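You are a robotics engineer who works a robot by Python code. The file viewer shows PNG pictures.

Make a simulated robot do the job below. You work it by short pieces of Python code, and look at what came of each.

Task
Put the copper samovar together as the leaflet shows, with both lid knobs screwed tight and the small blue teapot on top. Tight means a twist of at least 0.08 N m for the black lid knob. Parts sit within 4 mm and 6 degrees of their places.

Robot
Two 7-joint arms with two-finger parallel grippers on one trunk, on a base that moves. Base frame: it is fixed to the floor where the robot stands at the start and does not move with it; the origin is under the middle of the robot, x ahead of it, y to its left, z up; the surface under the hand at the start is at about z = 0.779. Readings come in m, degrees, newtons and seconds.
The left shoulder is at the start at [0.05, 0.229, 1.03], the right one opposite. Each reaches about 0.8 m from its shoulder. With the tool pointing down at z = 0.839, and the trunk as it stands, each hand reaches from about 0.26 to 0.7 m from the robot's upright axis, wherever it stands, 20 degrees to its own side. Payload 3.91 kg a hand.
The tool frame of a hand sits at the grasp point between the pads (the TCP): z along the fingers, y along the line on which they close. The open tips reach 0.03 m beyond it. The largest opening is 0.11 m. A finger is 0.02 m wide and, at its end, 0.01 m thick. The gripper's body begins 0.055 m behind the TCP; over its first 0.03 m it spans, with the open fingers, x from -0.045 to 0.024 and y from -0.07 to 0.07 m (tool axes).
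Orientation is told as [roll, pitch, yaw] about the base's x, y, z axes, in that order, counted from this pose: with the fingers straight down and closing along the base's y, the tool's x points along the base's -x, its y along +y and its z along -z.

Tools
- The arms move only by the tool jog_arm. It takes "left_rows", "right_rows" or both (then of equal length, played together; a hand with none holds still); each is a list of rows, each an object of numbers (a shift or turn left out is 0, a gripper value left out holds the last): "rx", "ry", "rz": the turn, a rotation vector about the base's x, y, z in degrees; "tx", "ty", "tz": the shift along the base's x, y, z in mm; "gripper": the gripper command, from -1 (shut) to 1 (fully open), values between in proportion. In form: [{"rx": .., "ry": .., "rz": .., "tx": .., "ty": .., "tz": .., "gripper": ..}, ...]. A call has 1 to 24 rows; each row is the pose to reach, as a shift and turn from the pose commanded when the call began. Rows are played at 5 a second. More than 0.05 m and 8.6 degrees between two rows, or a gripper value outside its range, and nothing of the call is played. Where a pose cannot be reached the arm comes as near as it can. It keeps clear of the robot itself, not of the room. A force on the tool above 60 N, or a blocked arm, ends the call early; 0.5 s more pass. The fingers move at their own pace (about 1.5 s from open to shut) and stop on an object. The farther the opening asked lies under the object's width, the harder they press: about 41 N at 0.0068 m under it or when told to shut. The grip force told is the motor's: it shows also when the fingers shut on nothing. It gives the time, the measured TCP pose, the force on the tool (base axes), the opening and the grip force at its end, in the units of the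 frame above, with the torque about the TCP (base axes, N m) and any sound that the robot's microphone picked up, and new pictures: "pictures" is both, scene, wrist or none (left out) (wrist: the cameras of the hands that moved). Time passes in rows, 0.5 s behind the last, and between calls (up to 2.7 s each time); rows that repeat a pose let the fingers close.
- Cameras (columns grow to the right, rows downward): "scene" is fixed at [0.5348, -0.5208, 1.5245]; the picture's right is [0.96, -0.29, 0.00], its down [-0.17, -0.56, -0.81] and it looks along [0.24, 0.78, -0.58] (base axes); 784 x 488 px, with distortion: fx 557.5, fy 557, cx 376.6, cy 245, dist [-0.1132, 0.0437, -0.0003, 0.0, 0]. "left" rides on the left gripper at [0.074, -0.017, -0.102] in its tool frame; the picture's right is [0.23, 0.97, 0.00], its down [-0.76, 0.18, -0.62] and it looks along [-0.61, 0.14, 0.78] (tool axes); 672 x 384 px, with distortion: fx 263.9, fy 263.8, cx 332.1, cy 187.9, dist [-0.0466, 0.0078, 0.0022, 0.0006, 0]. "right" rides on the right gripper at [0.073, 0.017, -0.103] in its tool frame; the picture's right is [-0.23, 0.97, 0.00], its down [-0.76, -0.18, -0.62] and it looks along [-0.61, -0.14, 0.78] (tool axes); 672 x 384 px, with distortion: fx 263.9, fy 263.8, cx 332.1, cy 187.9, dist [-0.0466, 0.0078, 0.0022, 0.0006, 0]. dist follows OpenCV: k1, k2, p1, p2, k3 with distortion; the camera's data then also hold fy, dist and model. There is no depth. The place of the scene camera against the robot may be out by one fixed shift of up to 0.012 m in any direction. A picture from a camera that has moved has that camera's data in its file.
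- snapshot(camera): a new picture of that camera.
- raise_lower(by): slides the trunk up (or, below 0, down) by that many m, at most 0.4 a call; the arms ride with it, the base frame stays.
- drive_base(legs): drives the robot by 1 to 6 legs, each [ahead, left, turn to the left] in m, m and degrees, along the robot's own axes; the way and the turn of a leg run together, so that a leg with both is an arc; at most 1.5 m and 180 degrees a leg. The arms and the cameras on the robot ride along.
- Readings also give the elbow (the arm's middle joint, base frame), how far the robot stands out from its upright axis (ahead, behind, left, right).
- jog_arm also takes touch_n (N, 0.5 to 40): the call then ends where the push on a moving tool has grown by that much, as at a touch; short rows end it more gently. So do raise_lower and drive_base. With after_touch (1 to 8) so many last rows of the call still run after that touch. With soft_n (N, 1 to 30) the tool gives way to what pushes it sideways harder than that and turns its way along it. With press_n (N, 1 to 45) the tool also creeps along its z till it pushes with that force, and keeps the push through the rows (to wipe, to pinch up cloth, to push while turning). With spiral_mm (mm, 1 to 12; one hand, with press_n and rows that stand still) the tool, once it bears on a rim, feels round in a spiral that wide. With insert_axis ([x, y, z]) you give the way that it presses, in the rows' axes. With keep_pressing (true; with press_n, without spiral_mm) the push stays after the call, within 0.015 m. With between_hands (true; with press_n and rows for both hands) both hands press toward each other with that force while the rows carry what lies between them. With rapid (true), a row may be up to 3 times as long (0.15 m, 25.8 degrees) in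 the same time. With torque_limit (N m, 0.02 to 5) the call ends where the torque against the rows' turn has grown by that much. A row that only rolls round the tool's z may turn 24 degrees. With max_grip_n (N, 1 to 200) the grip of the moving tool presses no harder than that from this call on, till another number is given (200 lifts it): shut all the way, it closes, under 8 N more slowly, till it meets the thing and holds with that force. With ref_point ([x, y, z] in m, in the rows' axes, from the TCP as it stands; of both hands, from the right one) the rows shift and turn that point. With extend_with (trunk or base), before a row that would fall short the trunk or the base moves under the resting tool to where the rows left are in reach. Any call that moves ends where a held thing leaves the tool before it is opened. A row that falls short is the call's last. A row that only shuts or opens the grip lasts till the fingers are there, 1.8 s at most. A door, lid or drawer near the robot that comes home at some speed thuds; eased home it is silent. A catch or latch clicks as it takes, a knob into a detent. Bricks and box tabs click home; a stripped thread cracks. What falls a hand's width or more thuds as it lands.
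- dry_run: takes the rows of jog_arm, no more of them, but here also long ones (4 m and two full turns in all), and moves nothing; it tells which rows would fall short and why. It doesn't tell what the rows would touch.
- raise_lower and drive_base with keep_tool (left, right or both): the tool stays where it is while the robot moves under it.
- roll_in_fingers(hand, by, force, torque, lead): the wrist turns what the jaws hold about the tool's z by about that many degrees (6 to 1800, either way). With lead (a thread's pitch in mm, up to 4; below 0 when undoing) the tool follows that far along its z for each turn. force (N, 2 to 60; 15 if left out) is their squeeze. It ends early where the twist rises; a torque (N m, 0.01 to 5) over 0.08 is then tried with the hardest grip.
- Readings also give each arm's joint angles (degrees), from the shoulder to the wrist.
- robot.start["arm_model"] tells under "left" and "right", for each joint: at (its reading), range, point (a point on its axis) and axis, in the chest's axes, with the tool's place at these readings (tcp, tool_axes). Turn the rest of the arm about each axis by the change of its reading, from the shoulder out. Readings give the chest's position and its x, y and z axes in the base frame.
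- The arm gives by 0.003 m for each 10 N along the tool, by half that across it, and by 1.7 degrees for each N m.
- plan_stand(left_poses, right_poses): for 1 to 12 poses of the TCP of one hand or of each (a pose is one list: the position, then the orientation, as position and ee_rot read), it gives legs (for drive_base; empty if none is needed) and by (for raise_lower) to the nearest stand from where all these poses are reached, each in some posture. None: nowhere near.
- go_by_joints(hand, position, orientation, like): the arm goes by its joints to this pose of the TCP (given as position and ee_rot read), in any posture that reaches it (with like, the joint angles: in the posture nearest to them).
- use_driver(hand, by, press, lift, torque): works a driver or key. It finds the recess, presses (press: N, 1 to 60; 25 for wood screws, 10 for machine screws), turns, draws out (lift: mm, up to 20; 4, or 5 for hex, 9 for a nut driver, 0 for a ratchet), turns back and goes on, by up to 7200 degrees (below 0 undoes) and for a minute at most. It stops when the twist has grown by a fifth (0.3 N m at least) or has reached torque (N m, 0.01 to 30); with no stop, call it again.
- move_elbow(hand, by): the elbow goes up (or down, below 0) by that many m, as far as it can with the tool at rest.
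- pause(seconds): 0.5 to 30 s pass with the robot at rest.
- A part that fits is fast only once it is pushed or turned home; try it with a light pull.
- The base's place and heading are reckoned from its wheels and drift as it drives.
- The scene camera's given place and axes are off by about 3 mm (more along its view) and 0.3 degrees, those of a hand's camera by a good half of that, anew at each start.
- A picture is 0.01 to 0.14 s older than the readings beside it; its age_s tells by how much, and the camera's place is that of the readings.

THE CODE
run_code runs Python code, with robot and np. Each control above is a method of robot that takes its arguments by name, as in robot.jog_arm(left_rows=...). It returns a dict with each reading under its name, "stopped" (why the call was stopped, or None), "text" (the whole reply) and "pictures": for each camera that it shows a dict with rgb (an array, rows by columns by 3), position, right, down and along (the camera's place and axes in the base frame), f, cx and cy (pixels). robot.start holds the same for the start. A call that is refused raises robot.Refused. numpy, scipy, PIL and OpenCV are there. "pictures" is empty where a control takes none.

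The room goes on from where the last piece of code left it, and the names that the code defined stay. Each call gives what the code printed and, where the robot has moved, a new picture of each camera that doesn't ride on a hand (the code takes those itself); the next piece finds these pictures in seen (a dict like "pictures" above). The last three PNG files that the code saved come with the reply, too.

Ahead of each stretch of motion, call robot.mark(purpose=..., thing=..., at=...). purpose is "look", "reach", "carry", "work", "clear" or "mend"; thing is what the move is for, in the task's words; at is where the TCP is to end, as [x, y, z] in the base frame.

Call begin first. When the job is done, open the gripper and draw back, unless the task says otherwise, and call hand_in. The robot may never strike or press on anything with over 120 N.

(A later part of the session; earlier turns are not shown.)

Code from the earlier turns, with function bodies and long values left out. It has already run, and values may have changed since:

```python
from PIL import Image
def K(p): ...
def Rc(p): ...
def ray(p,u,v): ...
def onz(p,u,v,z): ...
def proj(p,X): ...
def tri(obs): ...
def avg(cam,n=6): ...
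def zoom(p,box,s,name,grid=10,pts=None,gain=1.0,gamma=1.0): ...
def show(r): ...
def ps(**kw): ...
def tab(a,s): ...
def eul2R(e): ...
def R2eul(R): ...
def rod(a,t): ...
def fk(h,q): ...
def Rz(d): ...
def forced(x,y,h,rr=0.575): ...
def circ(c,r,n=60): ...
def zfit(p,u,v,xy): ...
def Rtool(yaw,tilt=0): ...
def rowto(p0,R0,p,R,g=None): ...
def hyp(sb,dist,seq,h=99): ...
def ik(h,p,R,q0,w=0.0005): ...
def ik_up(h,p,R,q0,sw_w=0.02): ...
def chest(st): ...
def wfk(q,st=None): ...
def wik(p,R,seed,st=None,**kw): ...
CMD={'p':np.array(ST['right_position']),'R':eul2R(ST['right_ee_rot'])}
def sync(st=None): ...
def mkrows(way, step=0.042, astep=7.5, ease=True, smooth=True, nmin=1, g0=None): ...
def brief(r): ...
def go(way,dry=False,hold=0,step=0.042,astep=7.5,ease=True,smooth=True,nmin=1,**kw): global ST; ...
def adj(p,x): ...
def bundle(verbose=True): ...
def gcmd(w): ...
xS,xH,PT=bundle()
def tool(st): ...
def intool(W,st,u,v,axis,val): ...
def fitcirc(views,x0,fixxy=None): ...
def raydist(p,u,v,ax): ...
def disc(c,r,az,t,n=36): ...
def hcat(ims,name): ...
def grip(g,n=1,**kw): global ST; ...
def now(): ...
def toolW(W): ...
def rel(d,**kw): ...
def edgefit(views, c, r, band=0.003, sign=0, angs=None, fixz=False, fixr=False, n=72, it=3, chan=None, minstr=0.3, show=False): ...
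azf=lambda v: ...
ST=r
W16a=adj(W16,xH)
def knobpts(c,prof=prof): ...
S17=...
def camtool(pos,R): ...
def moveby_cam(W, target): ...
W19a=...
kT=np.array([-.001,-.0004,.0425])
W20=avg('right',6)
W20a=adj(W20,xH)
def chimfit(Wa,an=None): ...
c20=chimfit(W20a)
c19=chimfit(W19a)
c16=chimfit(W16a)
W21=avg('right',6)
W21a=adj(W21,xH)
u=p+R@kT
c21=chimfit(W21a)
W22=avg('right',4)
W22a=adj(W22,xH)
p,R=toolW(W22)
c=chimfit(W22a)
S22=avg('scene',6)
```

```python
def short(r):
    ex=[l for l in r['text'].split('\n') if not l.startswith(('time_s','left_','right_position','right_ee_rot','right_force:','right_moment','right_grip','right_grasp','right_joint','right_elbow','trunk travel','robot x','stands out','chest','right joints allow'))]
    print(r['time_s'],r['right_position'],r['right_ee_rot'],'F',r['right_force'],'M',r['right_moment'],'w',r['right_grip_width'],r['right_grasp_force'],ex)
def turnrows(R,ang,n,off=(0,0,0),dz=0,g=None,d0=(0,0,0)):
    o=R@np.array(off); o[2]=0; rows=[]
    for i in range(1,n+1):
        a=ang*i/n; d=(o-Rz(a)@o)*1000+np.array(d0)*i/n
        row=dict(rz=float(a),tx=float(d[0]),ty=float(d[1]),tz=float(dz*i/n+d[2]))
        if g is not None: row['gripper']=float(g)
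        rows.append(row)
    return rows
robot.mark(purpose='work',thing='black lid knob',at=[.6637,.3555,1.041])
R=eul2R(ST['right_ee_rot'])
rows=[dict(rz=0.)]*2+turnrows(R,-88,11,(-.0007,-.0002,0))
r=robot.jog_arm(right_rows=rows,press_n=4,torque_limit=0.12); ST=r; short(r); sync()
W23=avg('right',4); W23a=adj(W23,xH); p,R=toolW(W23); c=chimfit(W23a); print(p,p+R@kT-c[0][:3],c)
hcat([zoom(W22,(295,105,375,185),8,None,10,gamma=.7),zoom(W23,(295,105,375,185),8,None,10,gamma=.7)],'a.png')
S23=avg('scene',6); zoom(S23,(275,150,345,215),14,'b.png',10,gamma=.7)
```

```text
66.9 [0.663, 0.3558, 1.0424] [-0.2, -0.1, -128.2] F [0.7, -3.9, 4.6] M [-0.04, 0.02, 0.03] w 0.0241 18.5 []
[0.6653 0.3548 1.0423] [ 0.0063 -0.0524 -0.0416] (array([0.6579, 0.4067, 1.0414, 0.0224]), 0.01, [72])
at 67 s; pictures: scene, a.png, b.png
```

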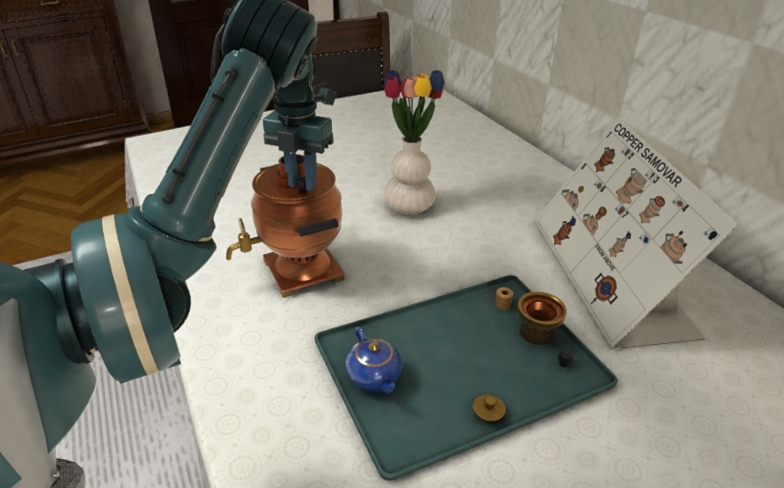

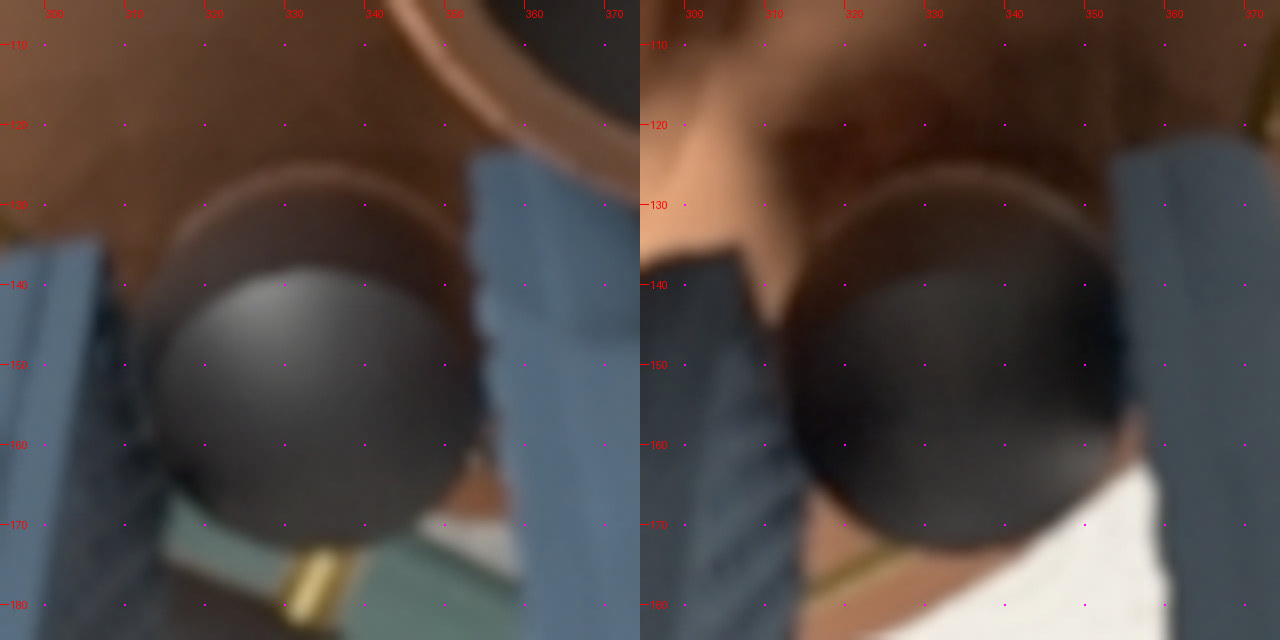

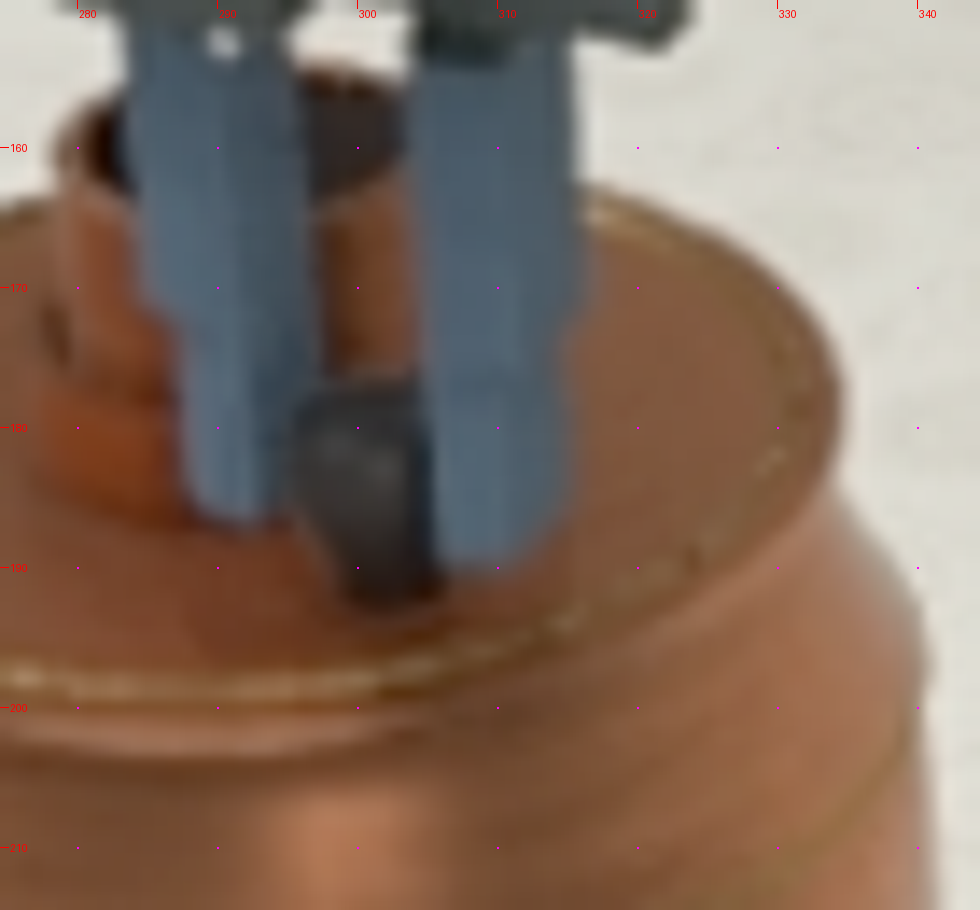

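```python
print(ST['right_joint angles'],ST['right_elbow'])
zoom(W23,(180,50,420,250),5,'a.png',10,gamma=.6)
p,R=toolW(W23); cc=R.T@(c[0][:3]-p); print('chimney in tool',cc)
for e in (.022,.0265): print(np.hypot(cc[0]-.01,cc[1]+e)-.0263)
```

```text
[-9.8, 143.4, -25.4, 93.6, -30.6, 63.0, 27.1] [0.6026, 0.0917, 1.35]
chimney in tool [ 0.0363 -0.0378  0.0009]
0.004338217450817371
0.00227996768852343
at 67 s; pictures: a.png
```

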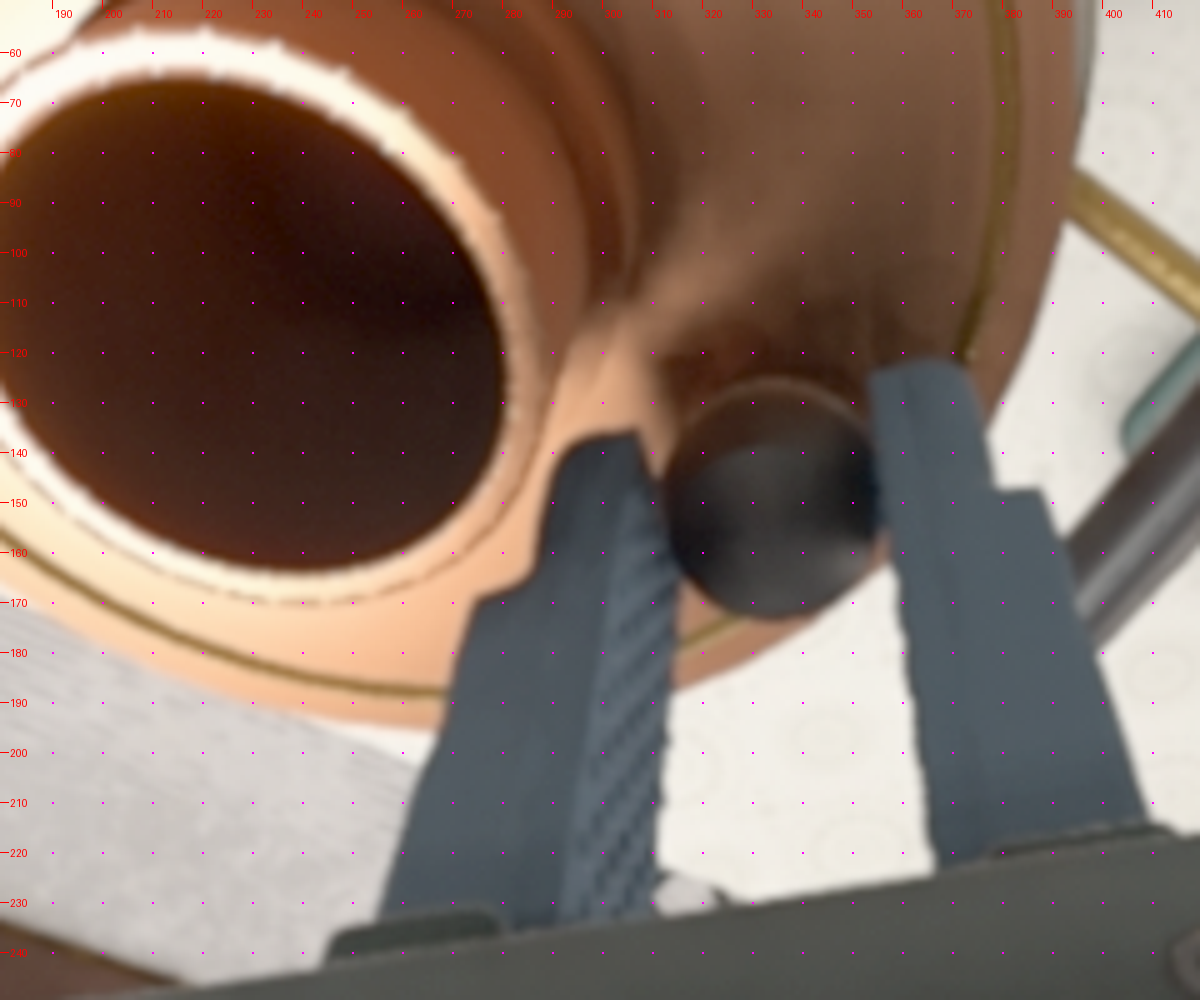

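```python
robot.mark(purpose='work',thing='black lid knob',at=[.663,.3555,1.041])
R=eul2R(ST['right_ee_rot'])
rows=turnrows(R,13,3); rows+= [rows[-1]]*2
r=robot.jog_arm(right_rows=rows,press_n=4); ST=r; short(r); sync()
W24=avg('right',4); W24a=adj(W24,xH); p,R=toolW(W24); c=chimfit(W24a); print(p,p+R@kT-c[0][:3],c)
S24=avg('scene',6); hcat([zoom(S23,(285,165,320,205),16,None,10,gamma=.7),zoom(S24,(285,165,320,205),16,None,10,gamma=.7)],'b.png')
```

```text
68.0 [0.6633, 0.3559, 1.0424] [-0.2, 0.1, -115.3] F [0.5, -1.0, 3.8] M [-0.03, 0.0, -0.01] w 0.0241 18.6 ['right_mean force: [0.19, -0.53, 3.51]']
[0.6659 0.3554 1.0421] [ 0.0066 -0.0522 -0.0419] (array([0.6583, 0.4071, 1.0415, 0.0224]), 0.02, [72])
at 68 s; pictures: scene, b.png
```

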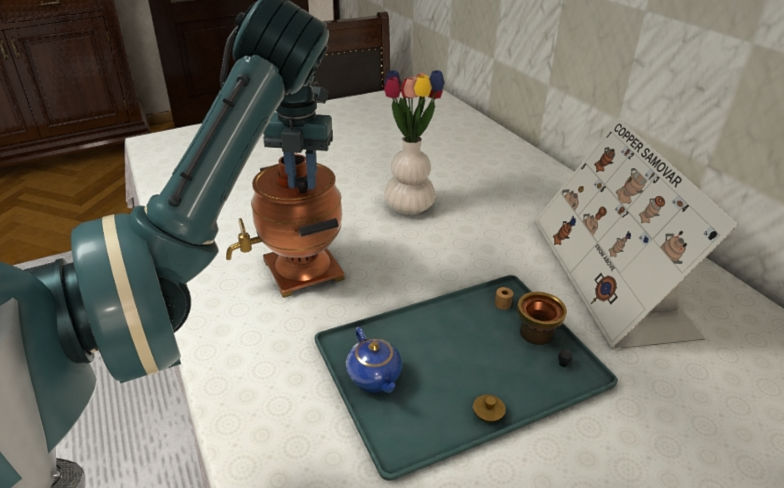

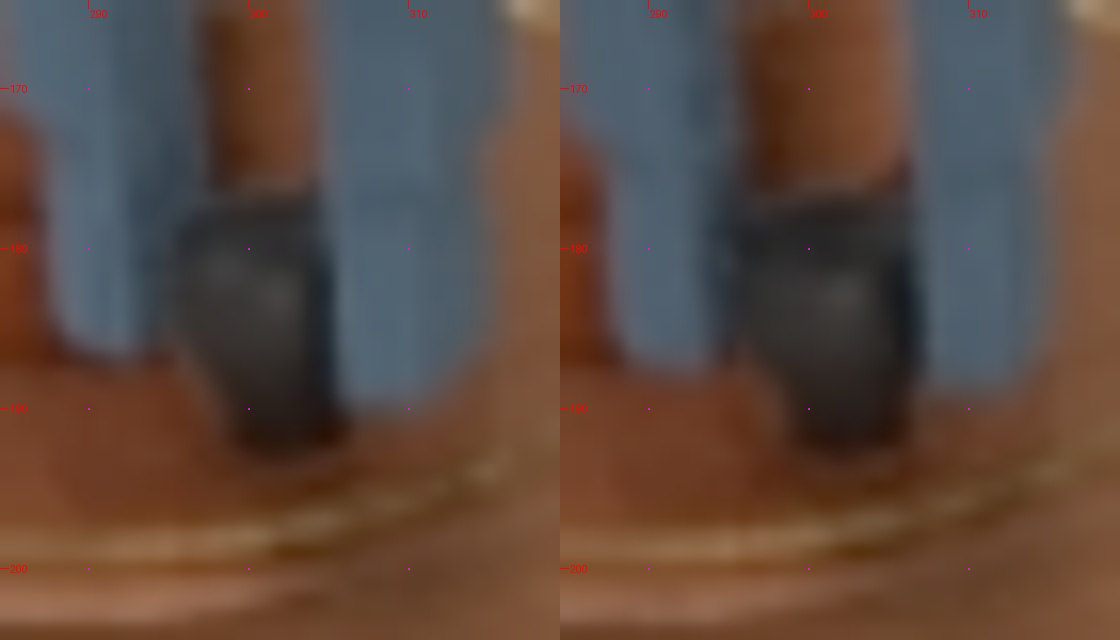

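```python
def regrip(ang,dz=1.0,w=0.0295,gn=8,d=(0,0)):
    global ST
    n=max(1,int(np.ceil(abs(ang)/23.5))); go_=gcmd(w)
    rows=[dict(tz=float(dz),gripper=go_)]
    for i in range(1,n+1): rows.append(dict(rz=float(ang*i/n),tz=float(dz),tx=float(d[0]*i/n),ty=float(d[1]*i/n),gripper=go_))
    rows.append(dict(rows[-1],gripper=-1.))
    r=robot.jog_arm(right_rows=rows,max_grip_n=gn); ST=r; short(r); return r
def stroke(ang=-70,n=6,press=3,tl=0.07):
    global ST
    rows=[dict(rz=float(ang*i/n)) for i in range(1,n+1)]
    kw=dict(press_n=press) if press else {}
    r=robot.jog_arm(right_rows=rows,torque_limit=tl,**kw); ST=r; short(r); return r
r=regrip(-46-ST['right_ee_rot'][2])
W25=avg('right',3)
r=stroke()
W26=avg('right',3); print(r['right_joint angles'])
hcat([zoom(W,(285,105,385,185),5,None,10,gamma=.7) for W in (W24,W25,W26)],'a.png')
```

```text
70.6 [0.6647, 0.3566, 1.0403] [-0.2, 0.1, -45.6] F [-0.7, -0.6, -0.4] M [0.0, 0.02, 0.01] w 0.0241 8.0 []
72.4 [0.6648, 0.3565, 1.0401] [-0.3, 0.2, -115.8] F [0.7, -0.4, 2.6] M [-0.03, 0.0, 0.04] w 0.0241 7.7 []
[-4.8, 134.7, -19.7, 93.9, -43.1, 68.3, 23.4]
at 72 s; pictures: scene, a.png
```

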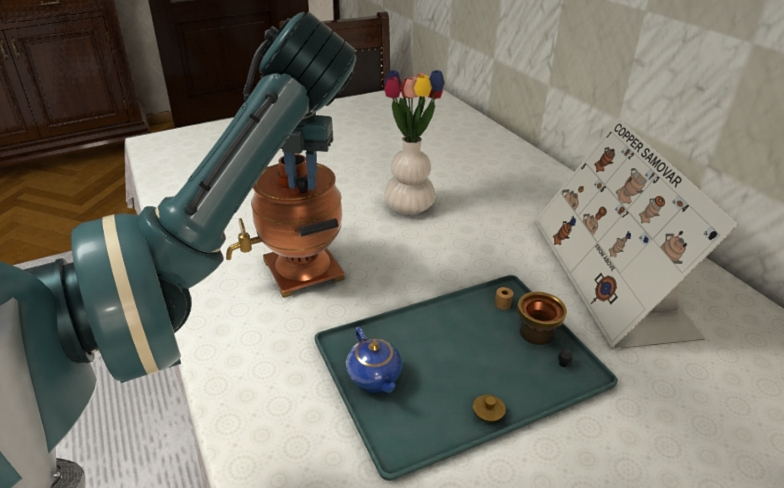

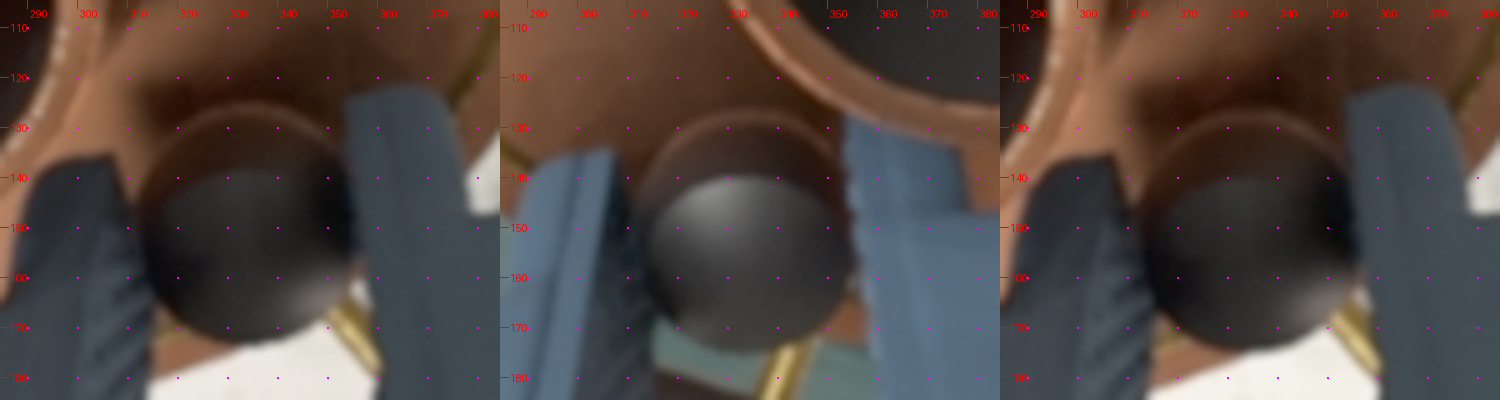

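```python
def knobtop(W,z0):
    # knob's top circle from the hand picture, against the chimney's rim
    Wa=adj(W,xH); p,R=toolW(W); yaw=R2eul(R)[2]; c=chimfit(Wa)[0]
    return np.round((p-c[:3])*1000,1)
SS=[avg('scene',6)]
for i in range(4):
    r=regrip(-46-ST['right_ee_rot'][2],dz=(1.0422-ST['right_position'][2])*1000+2.0)
    r=stroke()
    SS.append(avg('scene',6))
    if r['stopped']: break
hcat([zoom(s,(290,170,314,200),11,None,5,gamma=.6) for s in [S24]+SS],'a.png')
```

```text
74.3 [0.6641, 0.3571, 1.0432] [-0.2, 0.0, -45.9] F [0.4, 0.7, 0.4] M [0.01, 0.01, -0.01] w 0.0248 8.8 []
76.0 [0.6645, 0.357, 1.043] [-0.4, 0.0, -116.0] F [0.9, 0.0, 2.2] M [0.01, 0.01, 0.0] w 0.0248 9.0 []
77.6 [0.6639, 0.357, 1.043] [-0.2, 0.2, -46.2] F [0.6, 1.1, -0.1] M [0.03, -0.01, 0.03] w 0.0248 4.6 []
79.3 [0.6643, 0.357, 1.0427] [-0.5, 0.0, -116.3] F [0.7, -0.3, 4.0] M [0.02, 0.03, 0.0] w 0.0248 5.0 []
81.1 [0.6636, 0.3576, 1.0427] [-0.2, -0.1, -45.5] F [-0.3, 0.0, -0.3] M [0.0, 0.01, -0.04] w 0.0243 6.2 []
82.8 [0.6644, 0.3559, 1.043] [-0.1, 0.0, -115.8] F [2.5, -1.2, 3.1] M [0.0, -0.07, 0.04] w 0.0243 5.6 []
85.0 [0.664, 0.3555, 1.0428] [-0.3, 0.0, -45.6] F [0.5, 0.0, 0.4] M [0.0, -0.01, -0.02] w 0.0248 7.8 []
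86.7 [0.6645, 0.3554, 1.0426] [-0.4, 0.0, -116.1] F [0.5, -0.2, 3.2] M [0.0, 0.03, 0.02] w 0.0248 7.1 []
at 87 s; pictures: scene, a.png
```

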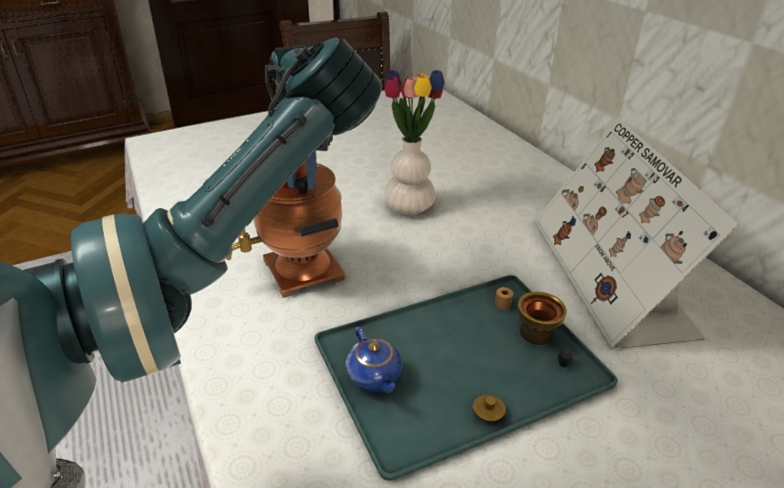

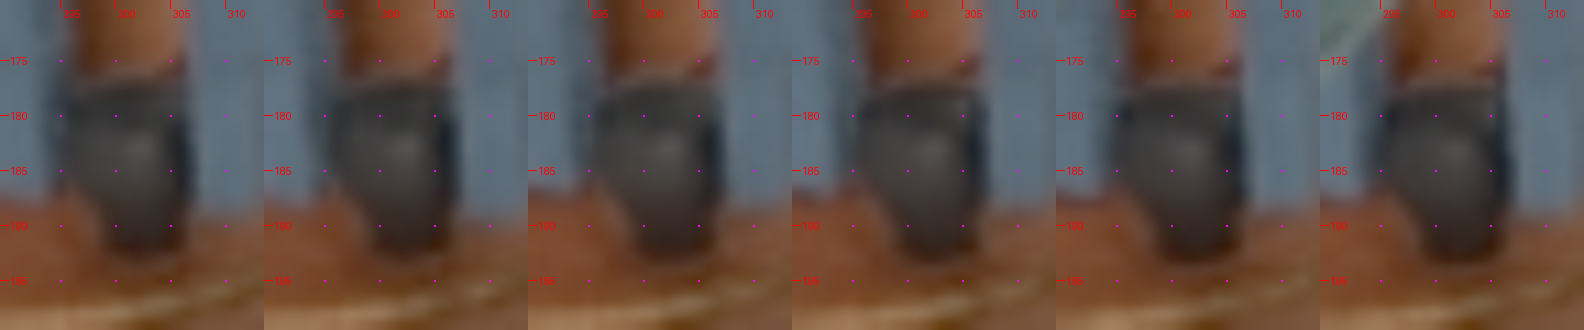

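```python
def edge_v(s,u0,u1,v0,v1):
    a=s['rgb'][v0:v1,u0:u1,0].astype(float).mean(1); return v0+np.sum((a-a[-1])/(a[0]-a[-1]))
for s in [S23,S24]+SS: print(round(edge_v(s,299,304,174,180),2),round(edge_v(s,301,304,190,196),2),round(edge_v(s,312,318,216,228),2))
```

```text
177.04 193.7 222.7
177.09 193.63 222.6
177.12 193.65 222.53
177.3 193.83 222.61
177.27 194.04 222.72
177.43 194.08 222.69
177.46 194.05 222.66
at 87 s; pictures: none, as the robot has not moved
```

```python
first=True
for i in range(12):
    r=regrip(-46-ST['right_ee_rot'][2],dz=(1.8 if first else 0),gn=11); first=False
    r=stroke(press=0,tl=0.07)
    s=avg('scene',4); print('   knob v',round(edge_v(s,299,304,174,180),2),round(edge_v(s,301,304,190,196),2))
    if r['stopped'] or abs(r['right_moment'][2])>0.07 or np.hypot(*r['right_force'][:2])>6: break
```

```text
88.7 [0.6642, 0.3554, 1.0426] [-0.4, 0.2, -45.8] F [-0.5, 0.0, 0.0] M [0.01, -0.03, 0.03] w 0.0244 10.5 []
90.3 [0.6632, 0.355, 1.0424] [-0.1, 0.3, -116.0] F [0.4, -0.8, -0.3] M [-0.01, -0.02, 0.02] w 0.0244 10.5 []
   knob v 177.52 194.06
92.5 [0.6633, 0.3555, 1.043] [-0.3, -0.2, -45.7] F [-0.2, 0.0, -0.2] M [0.02, 0.02, -0.03] w 0.0241 9.7 []
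94.1 [0.663, 0.3544, 1.0428] [-0.4, -0.1, -116.1] F [0.5, -1.9, -0.2] M [-0.01, 0.02, 0.01] w 0.0241 9.9 []
   knob v 177.52 194.15
95.8 [0.6632, 0.354, 1.043] [-0.3, -0.1, -45.8] F [1.0, 0.6, 0.2] M [0.0, 0.03, -0.03] w 0.0248 6.7 []
97.4 [0.6629, 0.3539, 1.0428] [-0.4, 0.1, -115.9] F [0.0, -0.4, 2.3] M [0.0, 0.02, 0.02] w 0.0248 7.1 []
   knob v 177.65 194.08
99.8 [0.6637, 0.356, 1.0415] [-0.4, 0.1, -45.5] F [-0.7, 0.8, 0.3] M [0.01, -0.02, 0.02] w 0.0244 10.1 []
101.4 [0.6626, 0.3557, 1.0407] [-0.4, 0.2, -115.9] F [0.1, 0.0, 1.3] M [0.05, -0.03, 0.01] w 0.0244 10.1 []
   knob v 177.65 194.23
103.7 [0.6622, 0.3551, 1.0422] [-0.3, -0.1, -45.8] F [-0.2, 0.0, -0.3] M [-0.05, 0.0, -0.04] w 0.0241 10.1 []
105.3 [0.6621, 0.3551, 1.0422] [-0.3, -0.3, -116.1] F [-0.6, -3.6, 0.4] M [-0.08, 0.01, 0.01] w 0.0241 9.9 []
   knob v 177.56 194.2
107.5 [0.6623, 0.3548, 1.042] [-0.4, 0.2, -45.9] F [-0.3, 0.0, 1.6] M [0.03, 0.0, 0.0] w 0.0247 10.6 []
109.1 [0.6624, 0.3549, 1.0419] [-0.5, -0.1, -116.0] F [-0.3, -1.7, 0.5] M [-0.07, -0.07, 0.06] w 0.0247 10.6 []
   knob v 177.85 194.36
111.5 [0.6635, 0.3554, 1.0424] [-0.5, 0.0, -45.5] F [-0.5, 0.3, 0.2] M [-0.03, 0.01, -0.04] w 0.0244 10.7 []
113.1 [0.6637, 0.3553, 1.0423] [-0.5, 0.0, -115.9] F [-1.0, -1.1, 0.1] M [-0.04, -0.01, 0.04] w 0.0244 10.2 []
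   knob v 177.74 194.49
115.3 [0.6638, 0.3569, 1.0418] [-0.3, 0.2, -46.0] F [0.5, -0.6, -0.5] M [-0.01, -0.02, 0.03] w 0.0243 10.8 []
116.9 [0.6637, 0.3567, 1.0416] [-0.5, 0.0, -116.1] F [-1.0, -0.4, 0.4] M [-0.01, 0.07, 0.01] w 0.0243 10.7 []
   knob v 177.8 194.69
119.1 [0.6635, 0.3557, 1.0424] [-0.4, 0.1, -45.8] F [0.3, -0.5, 0.1] M [-0.03, 0.0, 0.0] w 0.0249 7.0 []
120.7 [0.6632, 0.3547, 1.0419] [-0.5, -0.2, -116.0] F [0.3, -0.3, 0.0] M [0.0, -0.02, 0.04] w 0.0249 6.6 []
   knob v 178.77 194.7
122.9 [0.6636, 0.356, 1.0425] [-0.5, 0.0, -45.7] F [0.2, 0.3, 1.0] M [0.0, 0.0, 0.03] w 0.0244 10.6 []
124.5 [0.6639, 0.3557, 1.0424] [-0.5, -0.1, -115.9] F [-0.1, -1.1, 0.4] M [0.0, -0.03, 0.0] w 0.0244 9.6 []
   knob v 180.15 194.69
126.6 [0.6637, 0.356, 1.0425] [-0.4, 0.0, -45.9] F [0.3, -0.8, 0.1] M [-0.01, 0.01, 0.03] w 0.0243 10.6 []
128.2 [0.6635, 0.3558, 1.0426] [-0.4, 0.0, -115.9] F [-0.1, 0.2, 0.1] M [0.04, 0.02, 0.01] w 0.0243 10.5 []
   knob v 178.55 194.8
130.1 [0.6617, 0.3551, 1.0424] [-0.4, 0.2, -45.7] F [-0.2, -0.4, -0.8] M [0.01, -0.01, 0.04] w 0.0249 6.9 []
131.7 [0.6631, 0.3565, 1.0422] [-0.3, 0.2, -116.1] F [1.0, 0.2, 3.3] M [0.02, 0.02, 0.03] w 0.0249 6.7 []
   knob v 177.96 195.15
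at 132 s; pictures: scene
```

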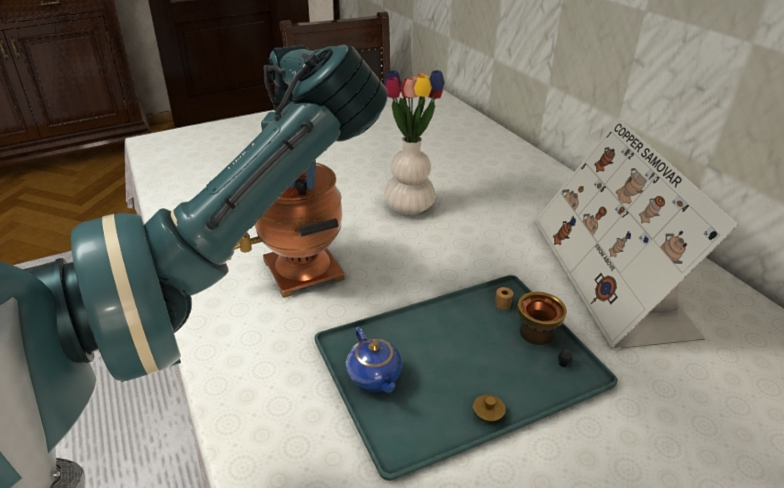

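```python
S27=avg('scene',8); W27=avg('right',4); W27a=adj(W27,xH)
hcat([zoom(s,(290,170,314,200),18,None,5,gamma=.6) for s in [S17,S24,S27]],'a.png')
hcat([zoom(W,(285,105,385,185),7,None,10,gamma=.6) for W in (W24,W27)],'b.png')
print(ST['right_joint angles'])
```

```text
[-0.6, 125.4, -13.0, 94.0, -54.5, 76.2, 31.1]
at 132 s; pictures: a.png, b.png
```

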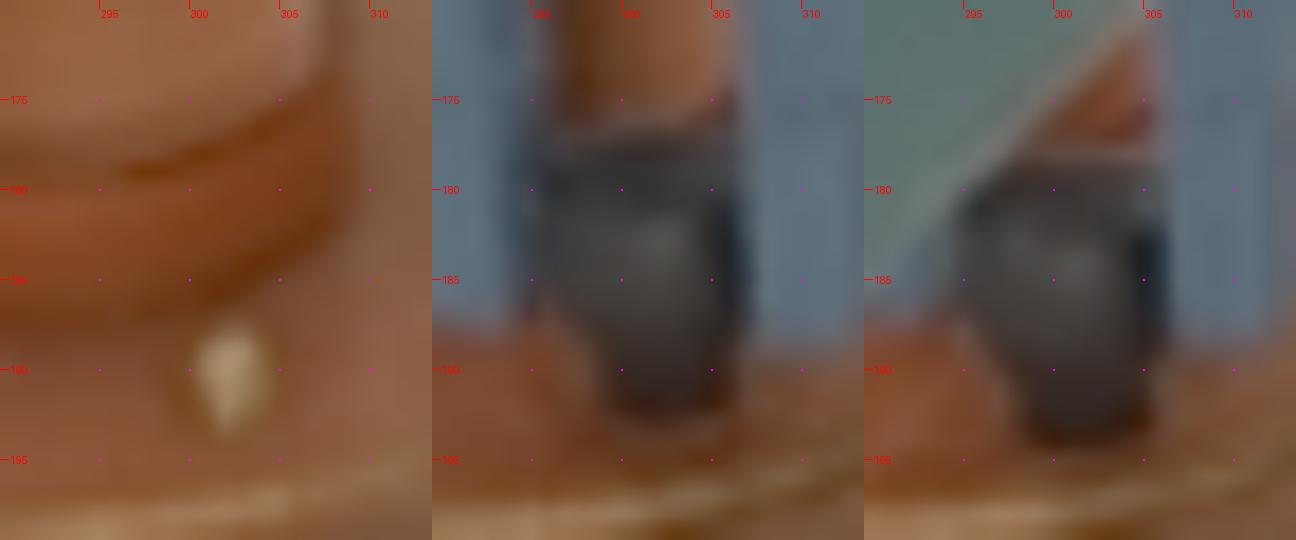

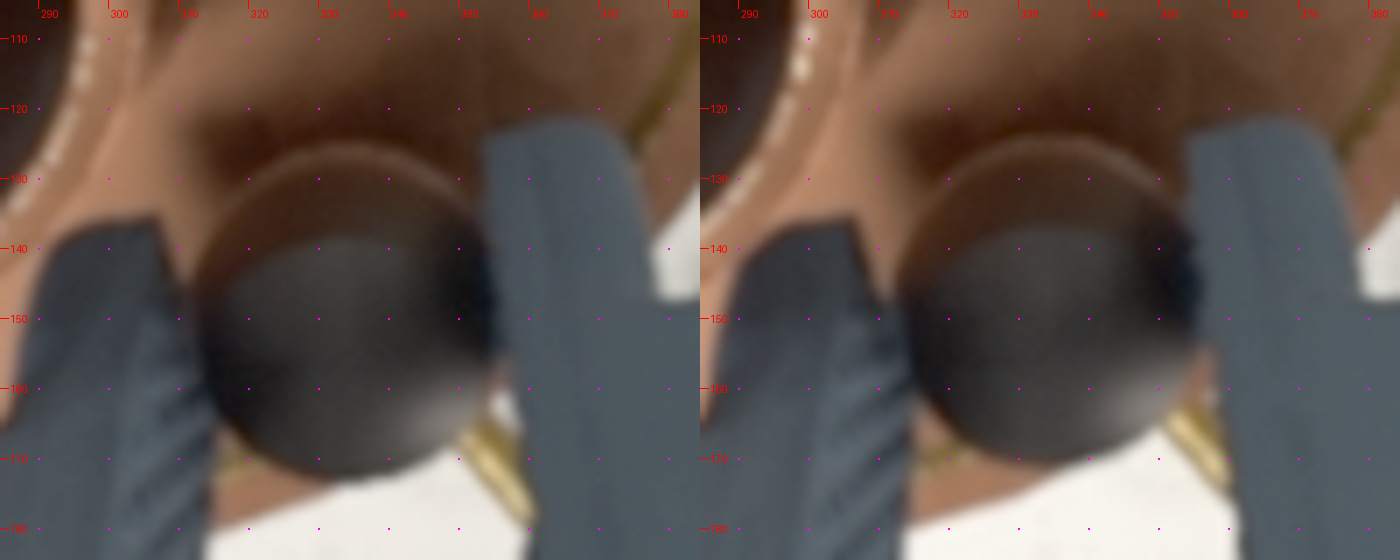

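```python
first=True
for i in range(4):
    r=regrip(-46-ST['right_ee_rot'][2],dz=(-1.5 if first else 0),gn=12,d=((.5,0) if first else (0,0))); first=False
    r=stroke(press=0,tl=0.07,n=7)
    s=avg('scene',4); print('   knob v',round(edge_v(s,300,303,190,197),2))
    if r['stopped'] or abs(r['right_moment'][2])>0.07 or np.hypot(*r['right_force'][:2])>6: break
```

```text
133.6 [0.6629, 0.3554, 1.041] [-0.5, -0.1, -45.7] F [0.6, -0.7, -0.4] M [0.05, -0.03, -0.02] w 0.0243 10.1 []
135.7 [0.6628, 0.355, 1.0408] [-0.5, -0.3, -116.0] F [0.2, -1.7, -0.2] M [-0.01, 0.03, 0.06] w 0.0243 10.0 []
   knob v 195.15
137.6 [0.6629, 0.3556, 1.0412] [-0.3, 0.0, -45.9] F [-0.9, -1.0, -0.3] M [0.01, -0.01, -0.03] w 0.0242 10.2 []
139.6 [0.6629, 0.3553, 1.0411] [-0.6, 0.0, -116.1] F [0.3, -0.4, -0.5] M [-0.01, 0.0, 0.03] w 0.0242 9.9 []
   knob v 195.07
142.1 [0.6634, 0.3552, 1.0411] [-0.4, 0.3, -45.8] F [1.0, -0.2, -1.1] M [-0.01, 0.03, 0.01] w 0.0247 10.6 []
143.3 [0.664, 0.3552, 1.042] [-0.4, 0.1, -66.7] F [3.1, -1.1, -0.6] M [-0.03, -0.03, -0.12] w 0.0247 11.0 ['stopped in row 4 (right hand): the torque grew by the amount asked; the commanded pose is now the measured one']
   knob v 196.0
at 143 s; pictures: scene
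```

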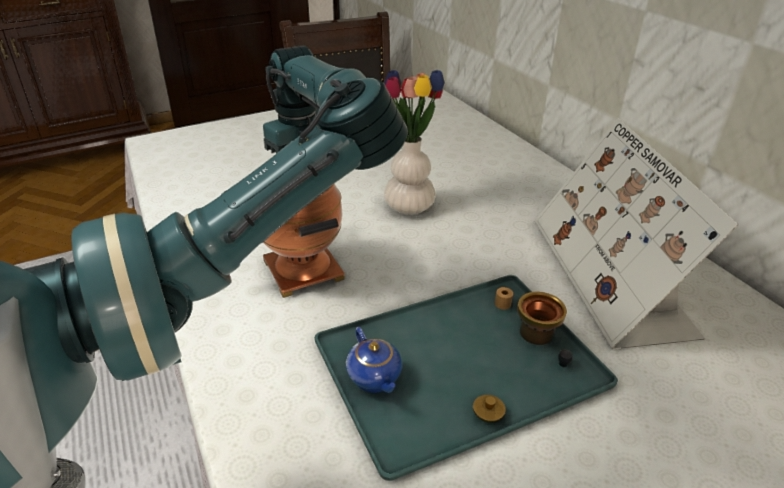

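```python
def nudge(a,n=1,**kw):
    global ST
    r=robot.jog_arm(right_rows=[dict(rz=float(a*i/n)) for i in range(1,n+1)],**kw); ST=r; short(r); return r
for i in range(6):
    r=nudge(-2.0)
    if r['right_moment'][2]>=0.125 or np.hypot(*r['right_force'][:2])>7: break
```

```text
143.7 [0.6626, 0.3545, 1.0393] [-0.3, 0.1, -68.1] F [1.0, -0.7, 0.5] M [0.0, -0.04, 0.01] w 0.0247 10.9 []
144.2 [0.6625, 0.355, 1.0393] [-0.4, 0.0, -70.0] F [-0.7, -1.8, 0.6] M [-0.01, 0.03, 0.07] w 0.0247 10.8 []
144.7 [0.6626, 0.3547, 1.0393] [-0.4, 0.1, -72.1] F [-1.3, -0.3, 0.7] M [0.02, -0.01, 0.06] w 0.0247 10.2 []
145.4 [0.6626, 0.3543, 1.0393] [-0.5, 0.2, -74.2] F [-1.5, -0.1, 0.1] M [0.01, 0.0, 0.08] w 0.0247 11.1 []
145.8 [0.6623, 0.3542, 1.0393] [-0.4, 0.2, -75.9] F [-2.1, -2.6, 0.6] M [-0.04, -0.05, 0.11] w 0.0247 10.6 []
146.2 [0.6611, 0.3556, 1.0415] [-0.5, 0.0, -77.8] F [-1.6, -2.7, 0.5] M [-0.05, 0.01, 0.15] w 0.0247 10.6 []
at 146 s; pictures: scene
```

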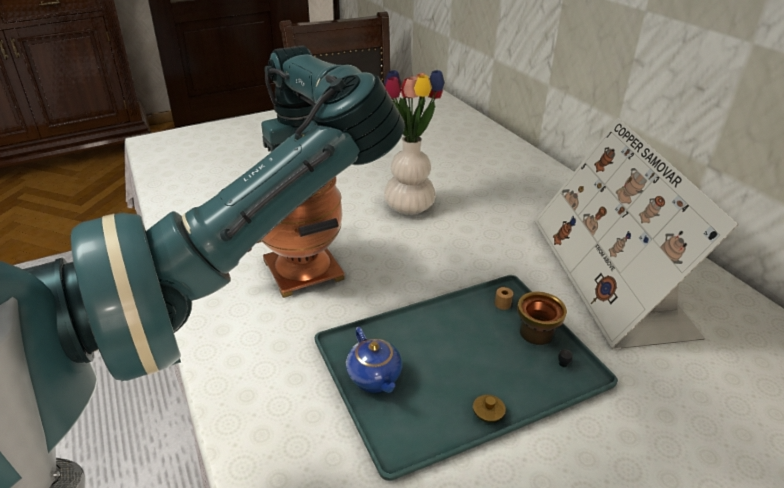

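```python
def meanM(n=4):
    global ST
    M=[];F=[]
    for i in range(n):
        r=robot.pause(seconds=0.5); ST=r; M.append(r['right_moment']); F.append(r['right_mean force'])
    print('M',np.array(M)[:,2],np.mean(M,0),'F',np.mean(F,0),r['right_ee_rot']); return np.mean(M,0)
meanM(4)
```

```text
M [0.18 0.11 0.14 0.1 ] [-0.055   0.0125  0.1325] F [-2.1275 -2.51   -0.0925] [-0.4, 0.0, -77.9]
at 148 s; pictures: scene
```

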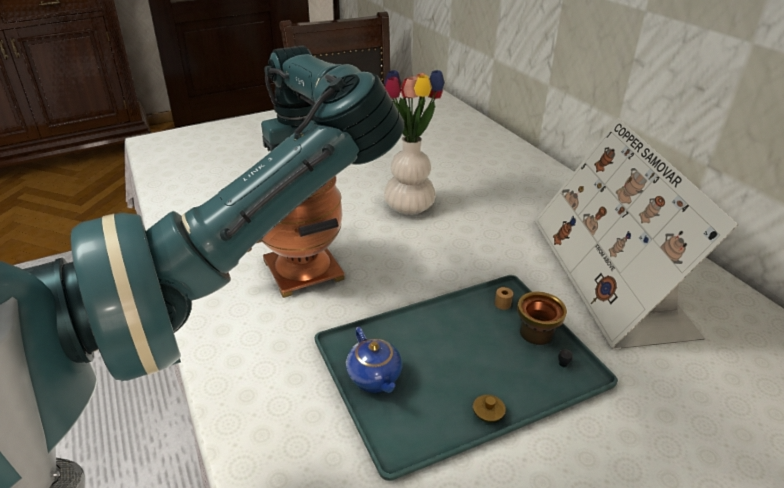

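```python
robot.mark(purpose='clear',thing='black lid knob',at=[.664,.35,1.08])
r=robot.jog_arm(right_rows=[dict(gripper=gcmd(.032))],max_grip_n=20); ST=r; short(r); sync()
kBc=np.array([1.0406,0.0075,0.8083]); Rk=Rtool(-6,7)
gB=kBc+[0,0,-.008]-Rk[:,2]*0.0255
pre=gB+[0,0,.036]
p=CMD['p']; Rn=CMD['R']
way=[(p+[0,0,.025],Rn),(p+[.012,-.025,.045],Rn),([.85,.17,1.02],Rtool(-45,3)),([1.01,.015,.91],Rk,gcmd(.035)),(pre+[-.003,0,.015],Rk),(pre,Rk)]
go(way,dry=True)
print(robot.dry_run(right_rows=mkrows(way+[(gB,Rk)])[0])['text'],gB)
```

```text
148.6 [0.6622, 0.3558, 1.0412] [-0.2, 0.4, -78.2] F [-0.2, -0.3, 0.1] M [-0.01, 0.02, 0.02] w 0.0317 0.1 ['right_mean force: [-0.24, -0.45, -0.01]']
16 rows; dry: every row is in reach
every row is in reach [1.0375 0.0078 0.8256]
at 149 s; pictures: scene
```

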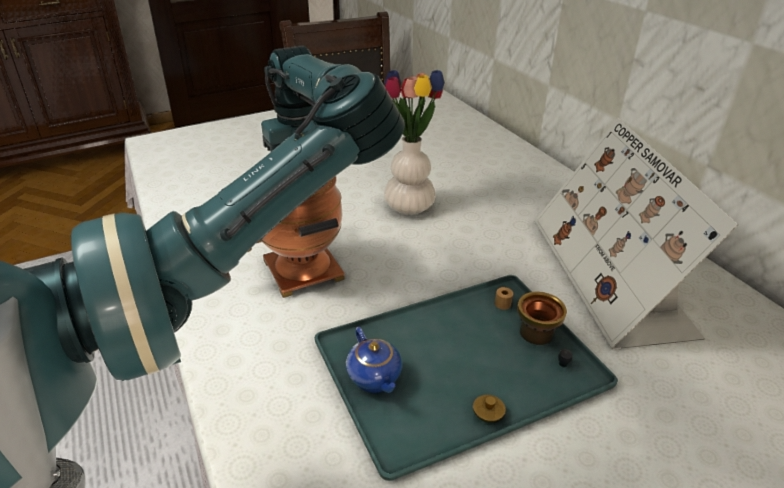

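```python
robot.mark(purpose='reach',thing='black lid knob',at=list(map(float,pre)))
r=go(way,step=0.04)
if r:
    W30=avg('right',4); ST30=ST; S30=avg('scene',8); W30a=adj(W30,xH); print(toolW(W30)[0])
    k=edgefit([(W30a,[-6+a for a in range(125,236,4)])],(1.0406,.0075,.8083),.0105,band=.003,chan=(-1,-1,-1),fixz=True,fixr=True); print(k)
    zoom(W30a,(260,60,440,200),7,'a.png',10,gamma=.6,pts=proj(W30a,circ(k[0][:3],.0105,30)))
    hcat([zoom(S17,(240,135,350,240),7,None,10),zoom(S30,(240,135,350,240),7,None,10)],'b.png')
```

```text
t 152.3 stopped: None
 pos [1.0372, 0.0089, 0.8609] rot [-0.1, -7.1, -6.2] F [1.0, -0.8, 0.0] M [0.04, 0.0, 0.02] w 0.0347 gf 0.0
 q [83.2, 112.6, -115.5, 34.7, -64.8, 68.3, -155.9] elbow [0.7292, -0.0543, 1.1194] chest [0.2049, -0.0884, 1.1154]
  > right joints allow a turn about the tool's z of: [340.0, -10.0]
[1.0369 0.0094 0.8629]
(array([1.0409, 0.0081, 0.8083, 0.0105]), 0.05, [28])
at 152 s; pictures: scene, a.png, b.png
```

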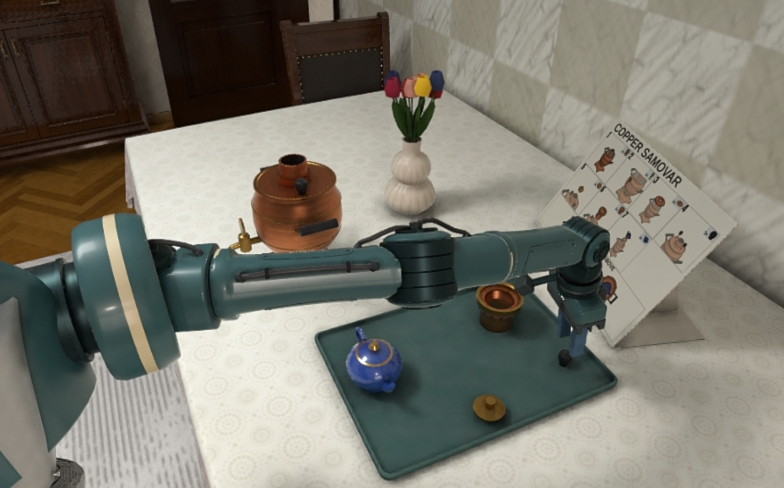

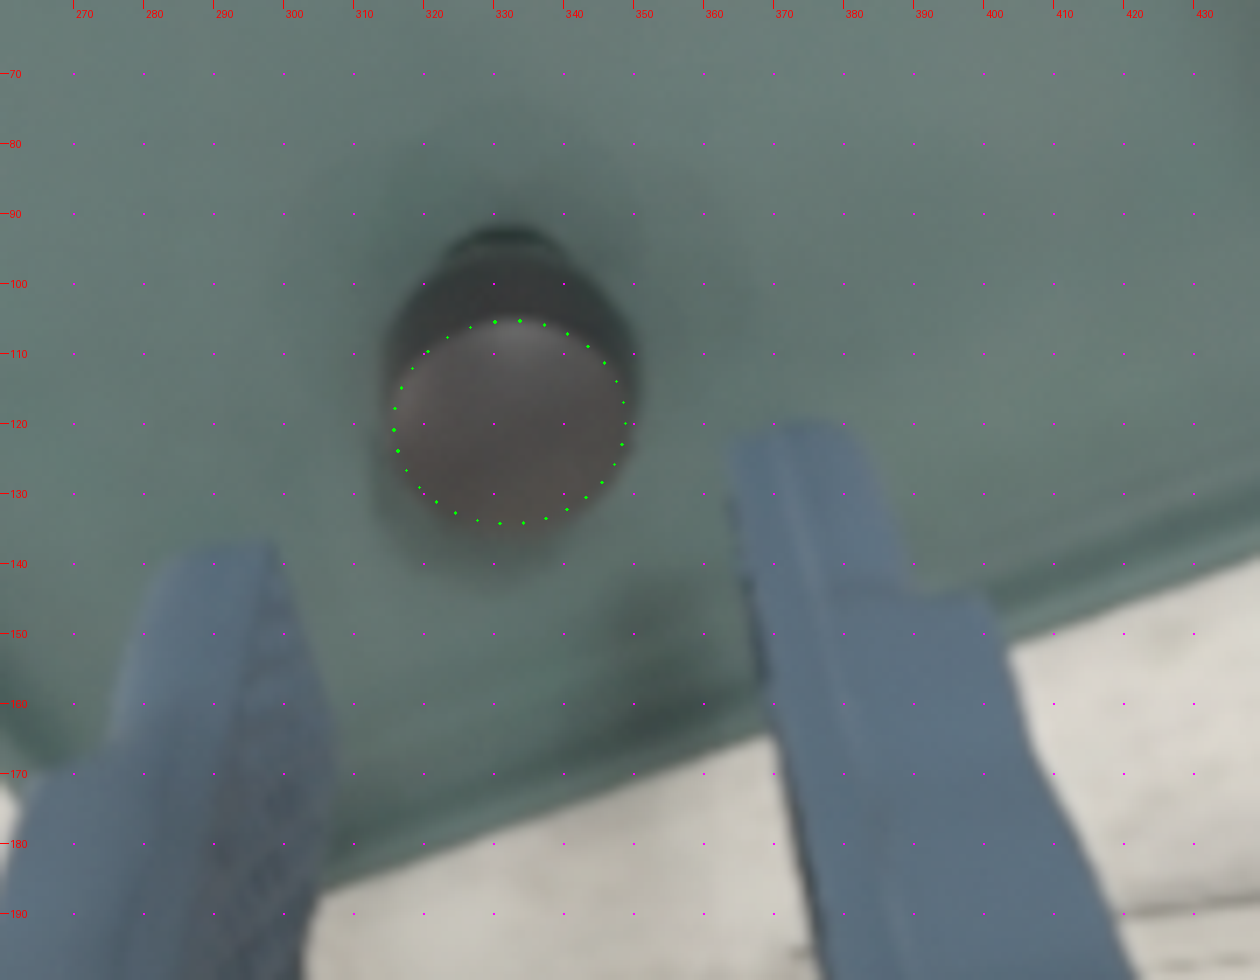

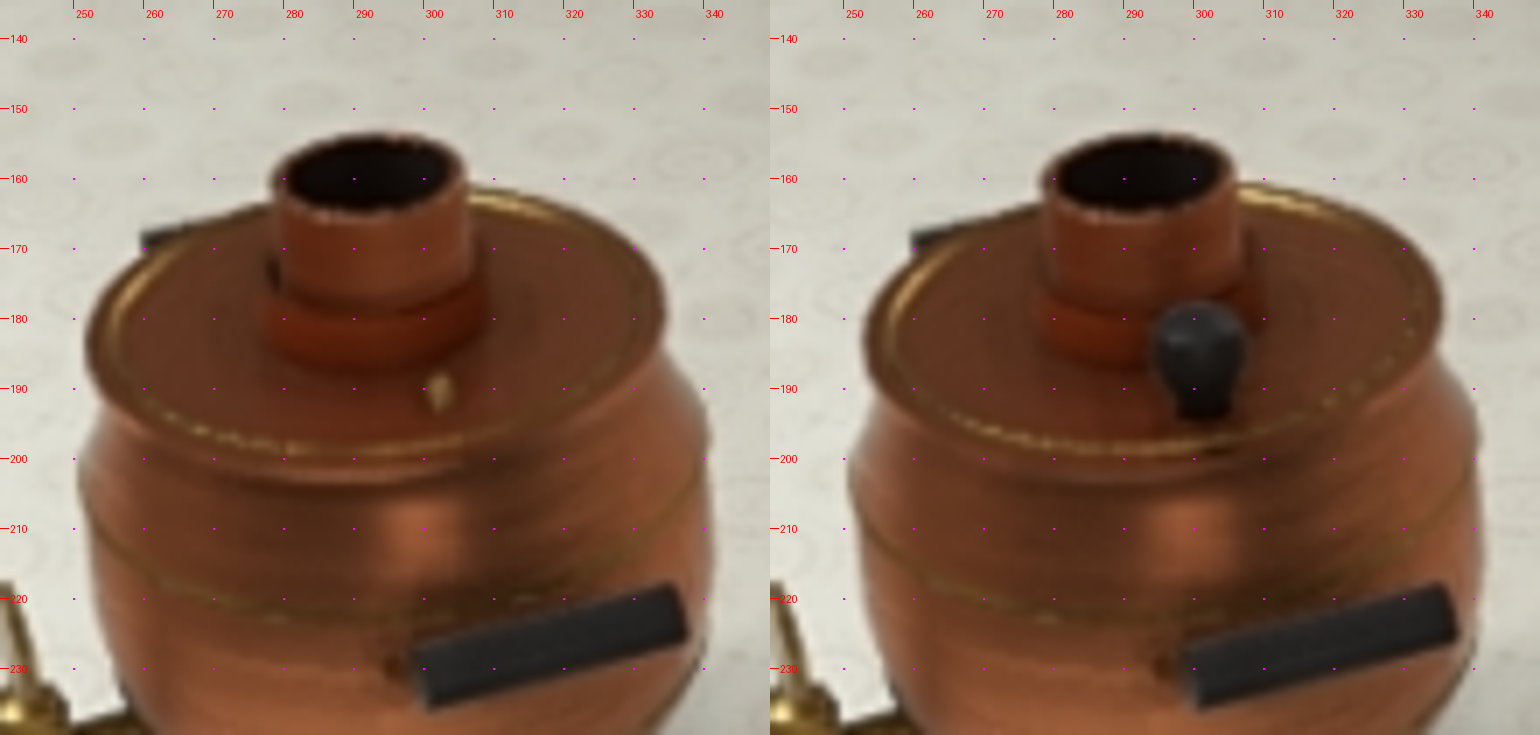

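```python
print(ST['text'])
hcat([zoom(S27,(460,260,620,380),5,None,10,gamma=.7),zoom(S30,(460,260,620,380),5,None,10,gamma=.7)],'a.png')
Image.fromarray(W30['rgb']).resize((1344,768),Image.BICUBIC).save('r.png')
```

```text
time_s: 152.3
left_position: [-0.0721, 0.2241, 1.2481]
left_ee_rot: [0.0, 0.0, 99.4]
left_force: [-0.1, -0.1, -0.8]
left_moment: [0.01, 0.02, -0.01]
left_grip_width: 0.1097
left_grasp_force: 0.0
left_joint angles: [-12.8, 143.5, 46.0, 95.1, 145.1, -101.0, 40.0]
left_elbow: [-0.2122, -0.0337, 1.3625]
right_position: [1.0372, 0.0089, 0.8609]
right_ee_rot: [-0.1, -7.1, -6.2]
right_force: [1.0, -0.8, 0.0]
right_moment: [0.04, 0.0, 0.02]
right_grip_width: 0.0347
right_grasp_force: 0.0
right_joint angles: [83.2, 112.6, -115.5, 34.7, -64.8, 68.3, -155.9]
right_elbow: [0.7292, -0.0543, 1.1194]
right joints allow a turn about the tool's z of: [340.0, -10.0]
trunk travel left (down, up): [-0.336, 0.167]
robot x, y, heading: [0.207, -0.0867, 99.1]
stands out: [0.4, 0.295, 0.476, 0.877]
chest position: [0.2049, -0.0884, 1.1154]
chest axes: [[-0.161, 0.987, 0.0], [-0.987, -0.161, 0.0001], [0.0001, 0.0, 1.0]]
at 152 s; pictures: a.png, r.png
```

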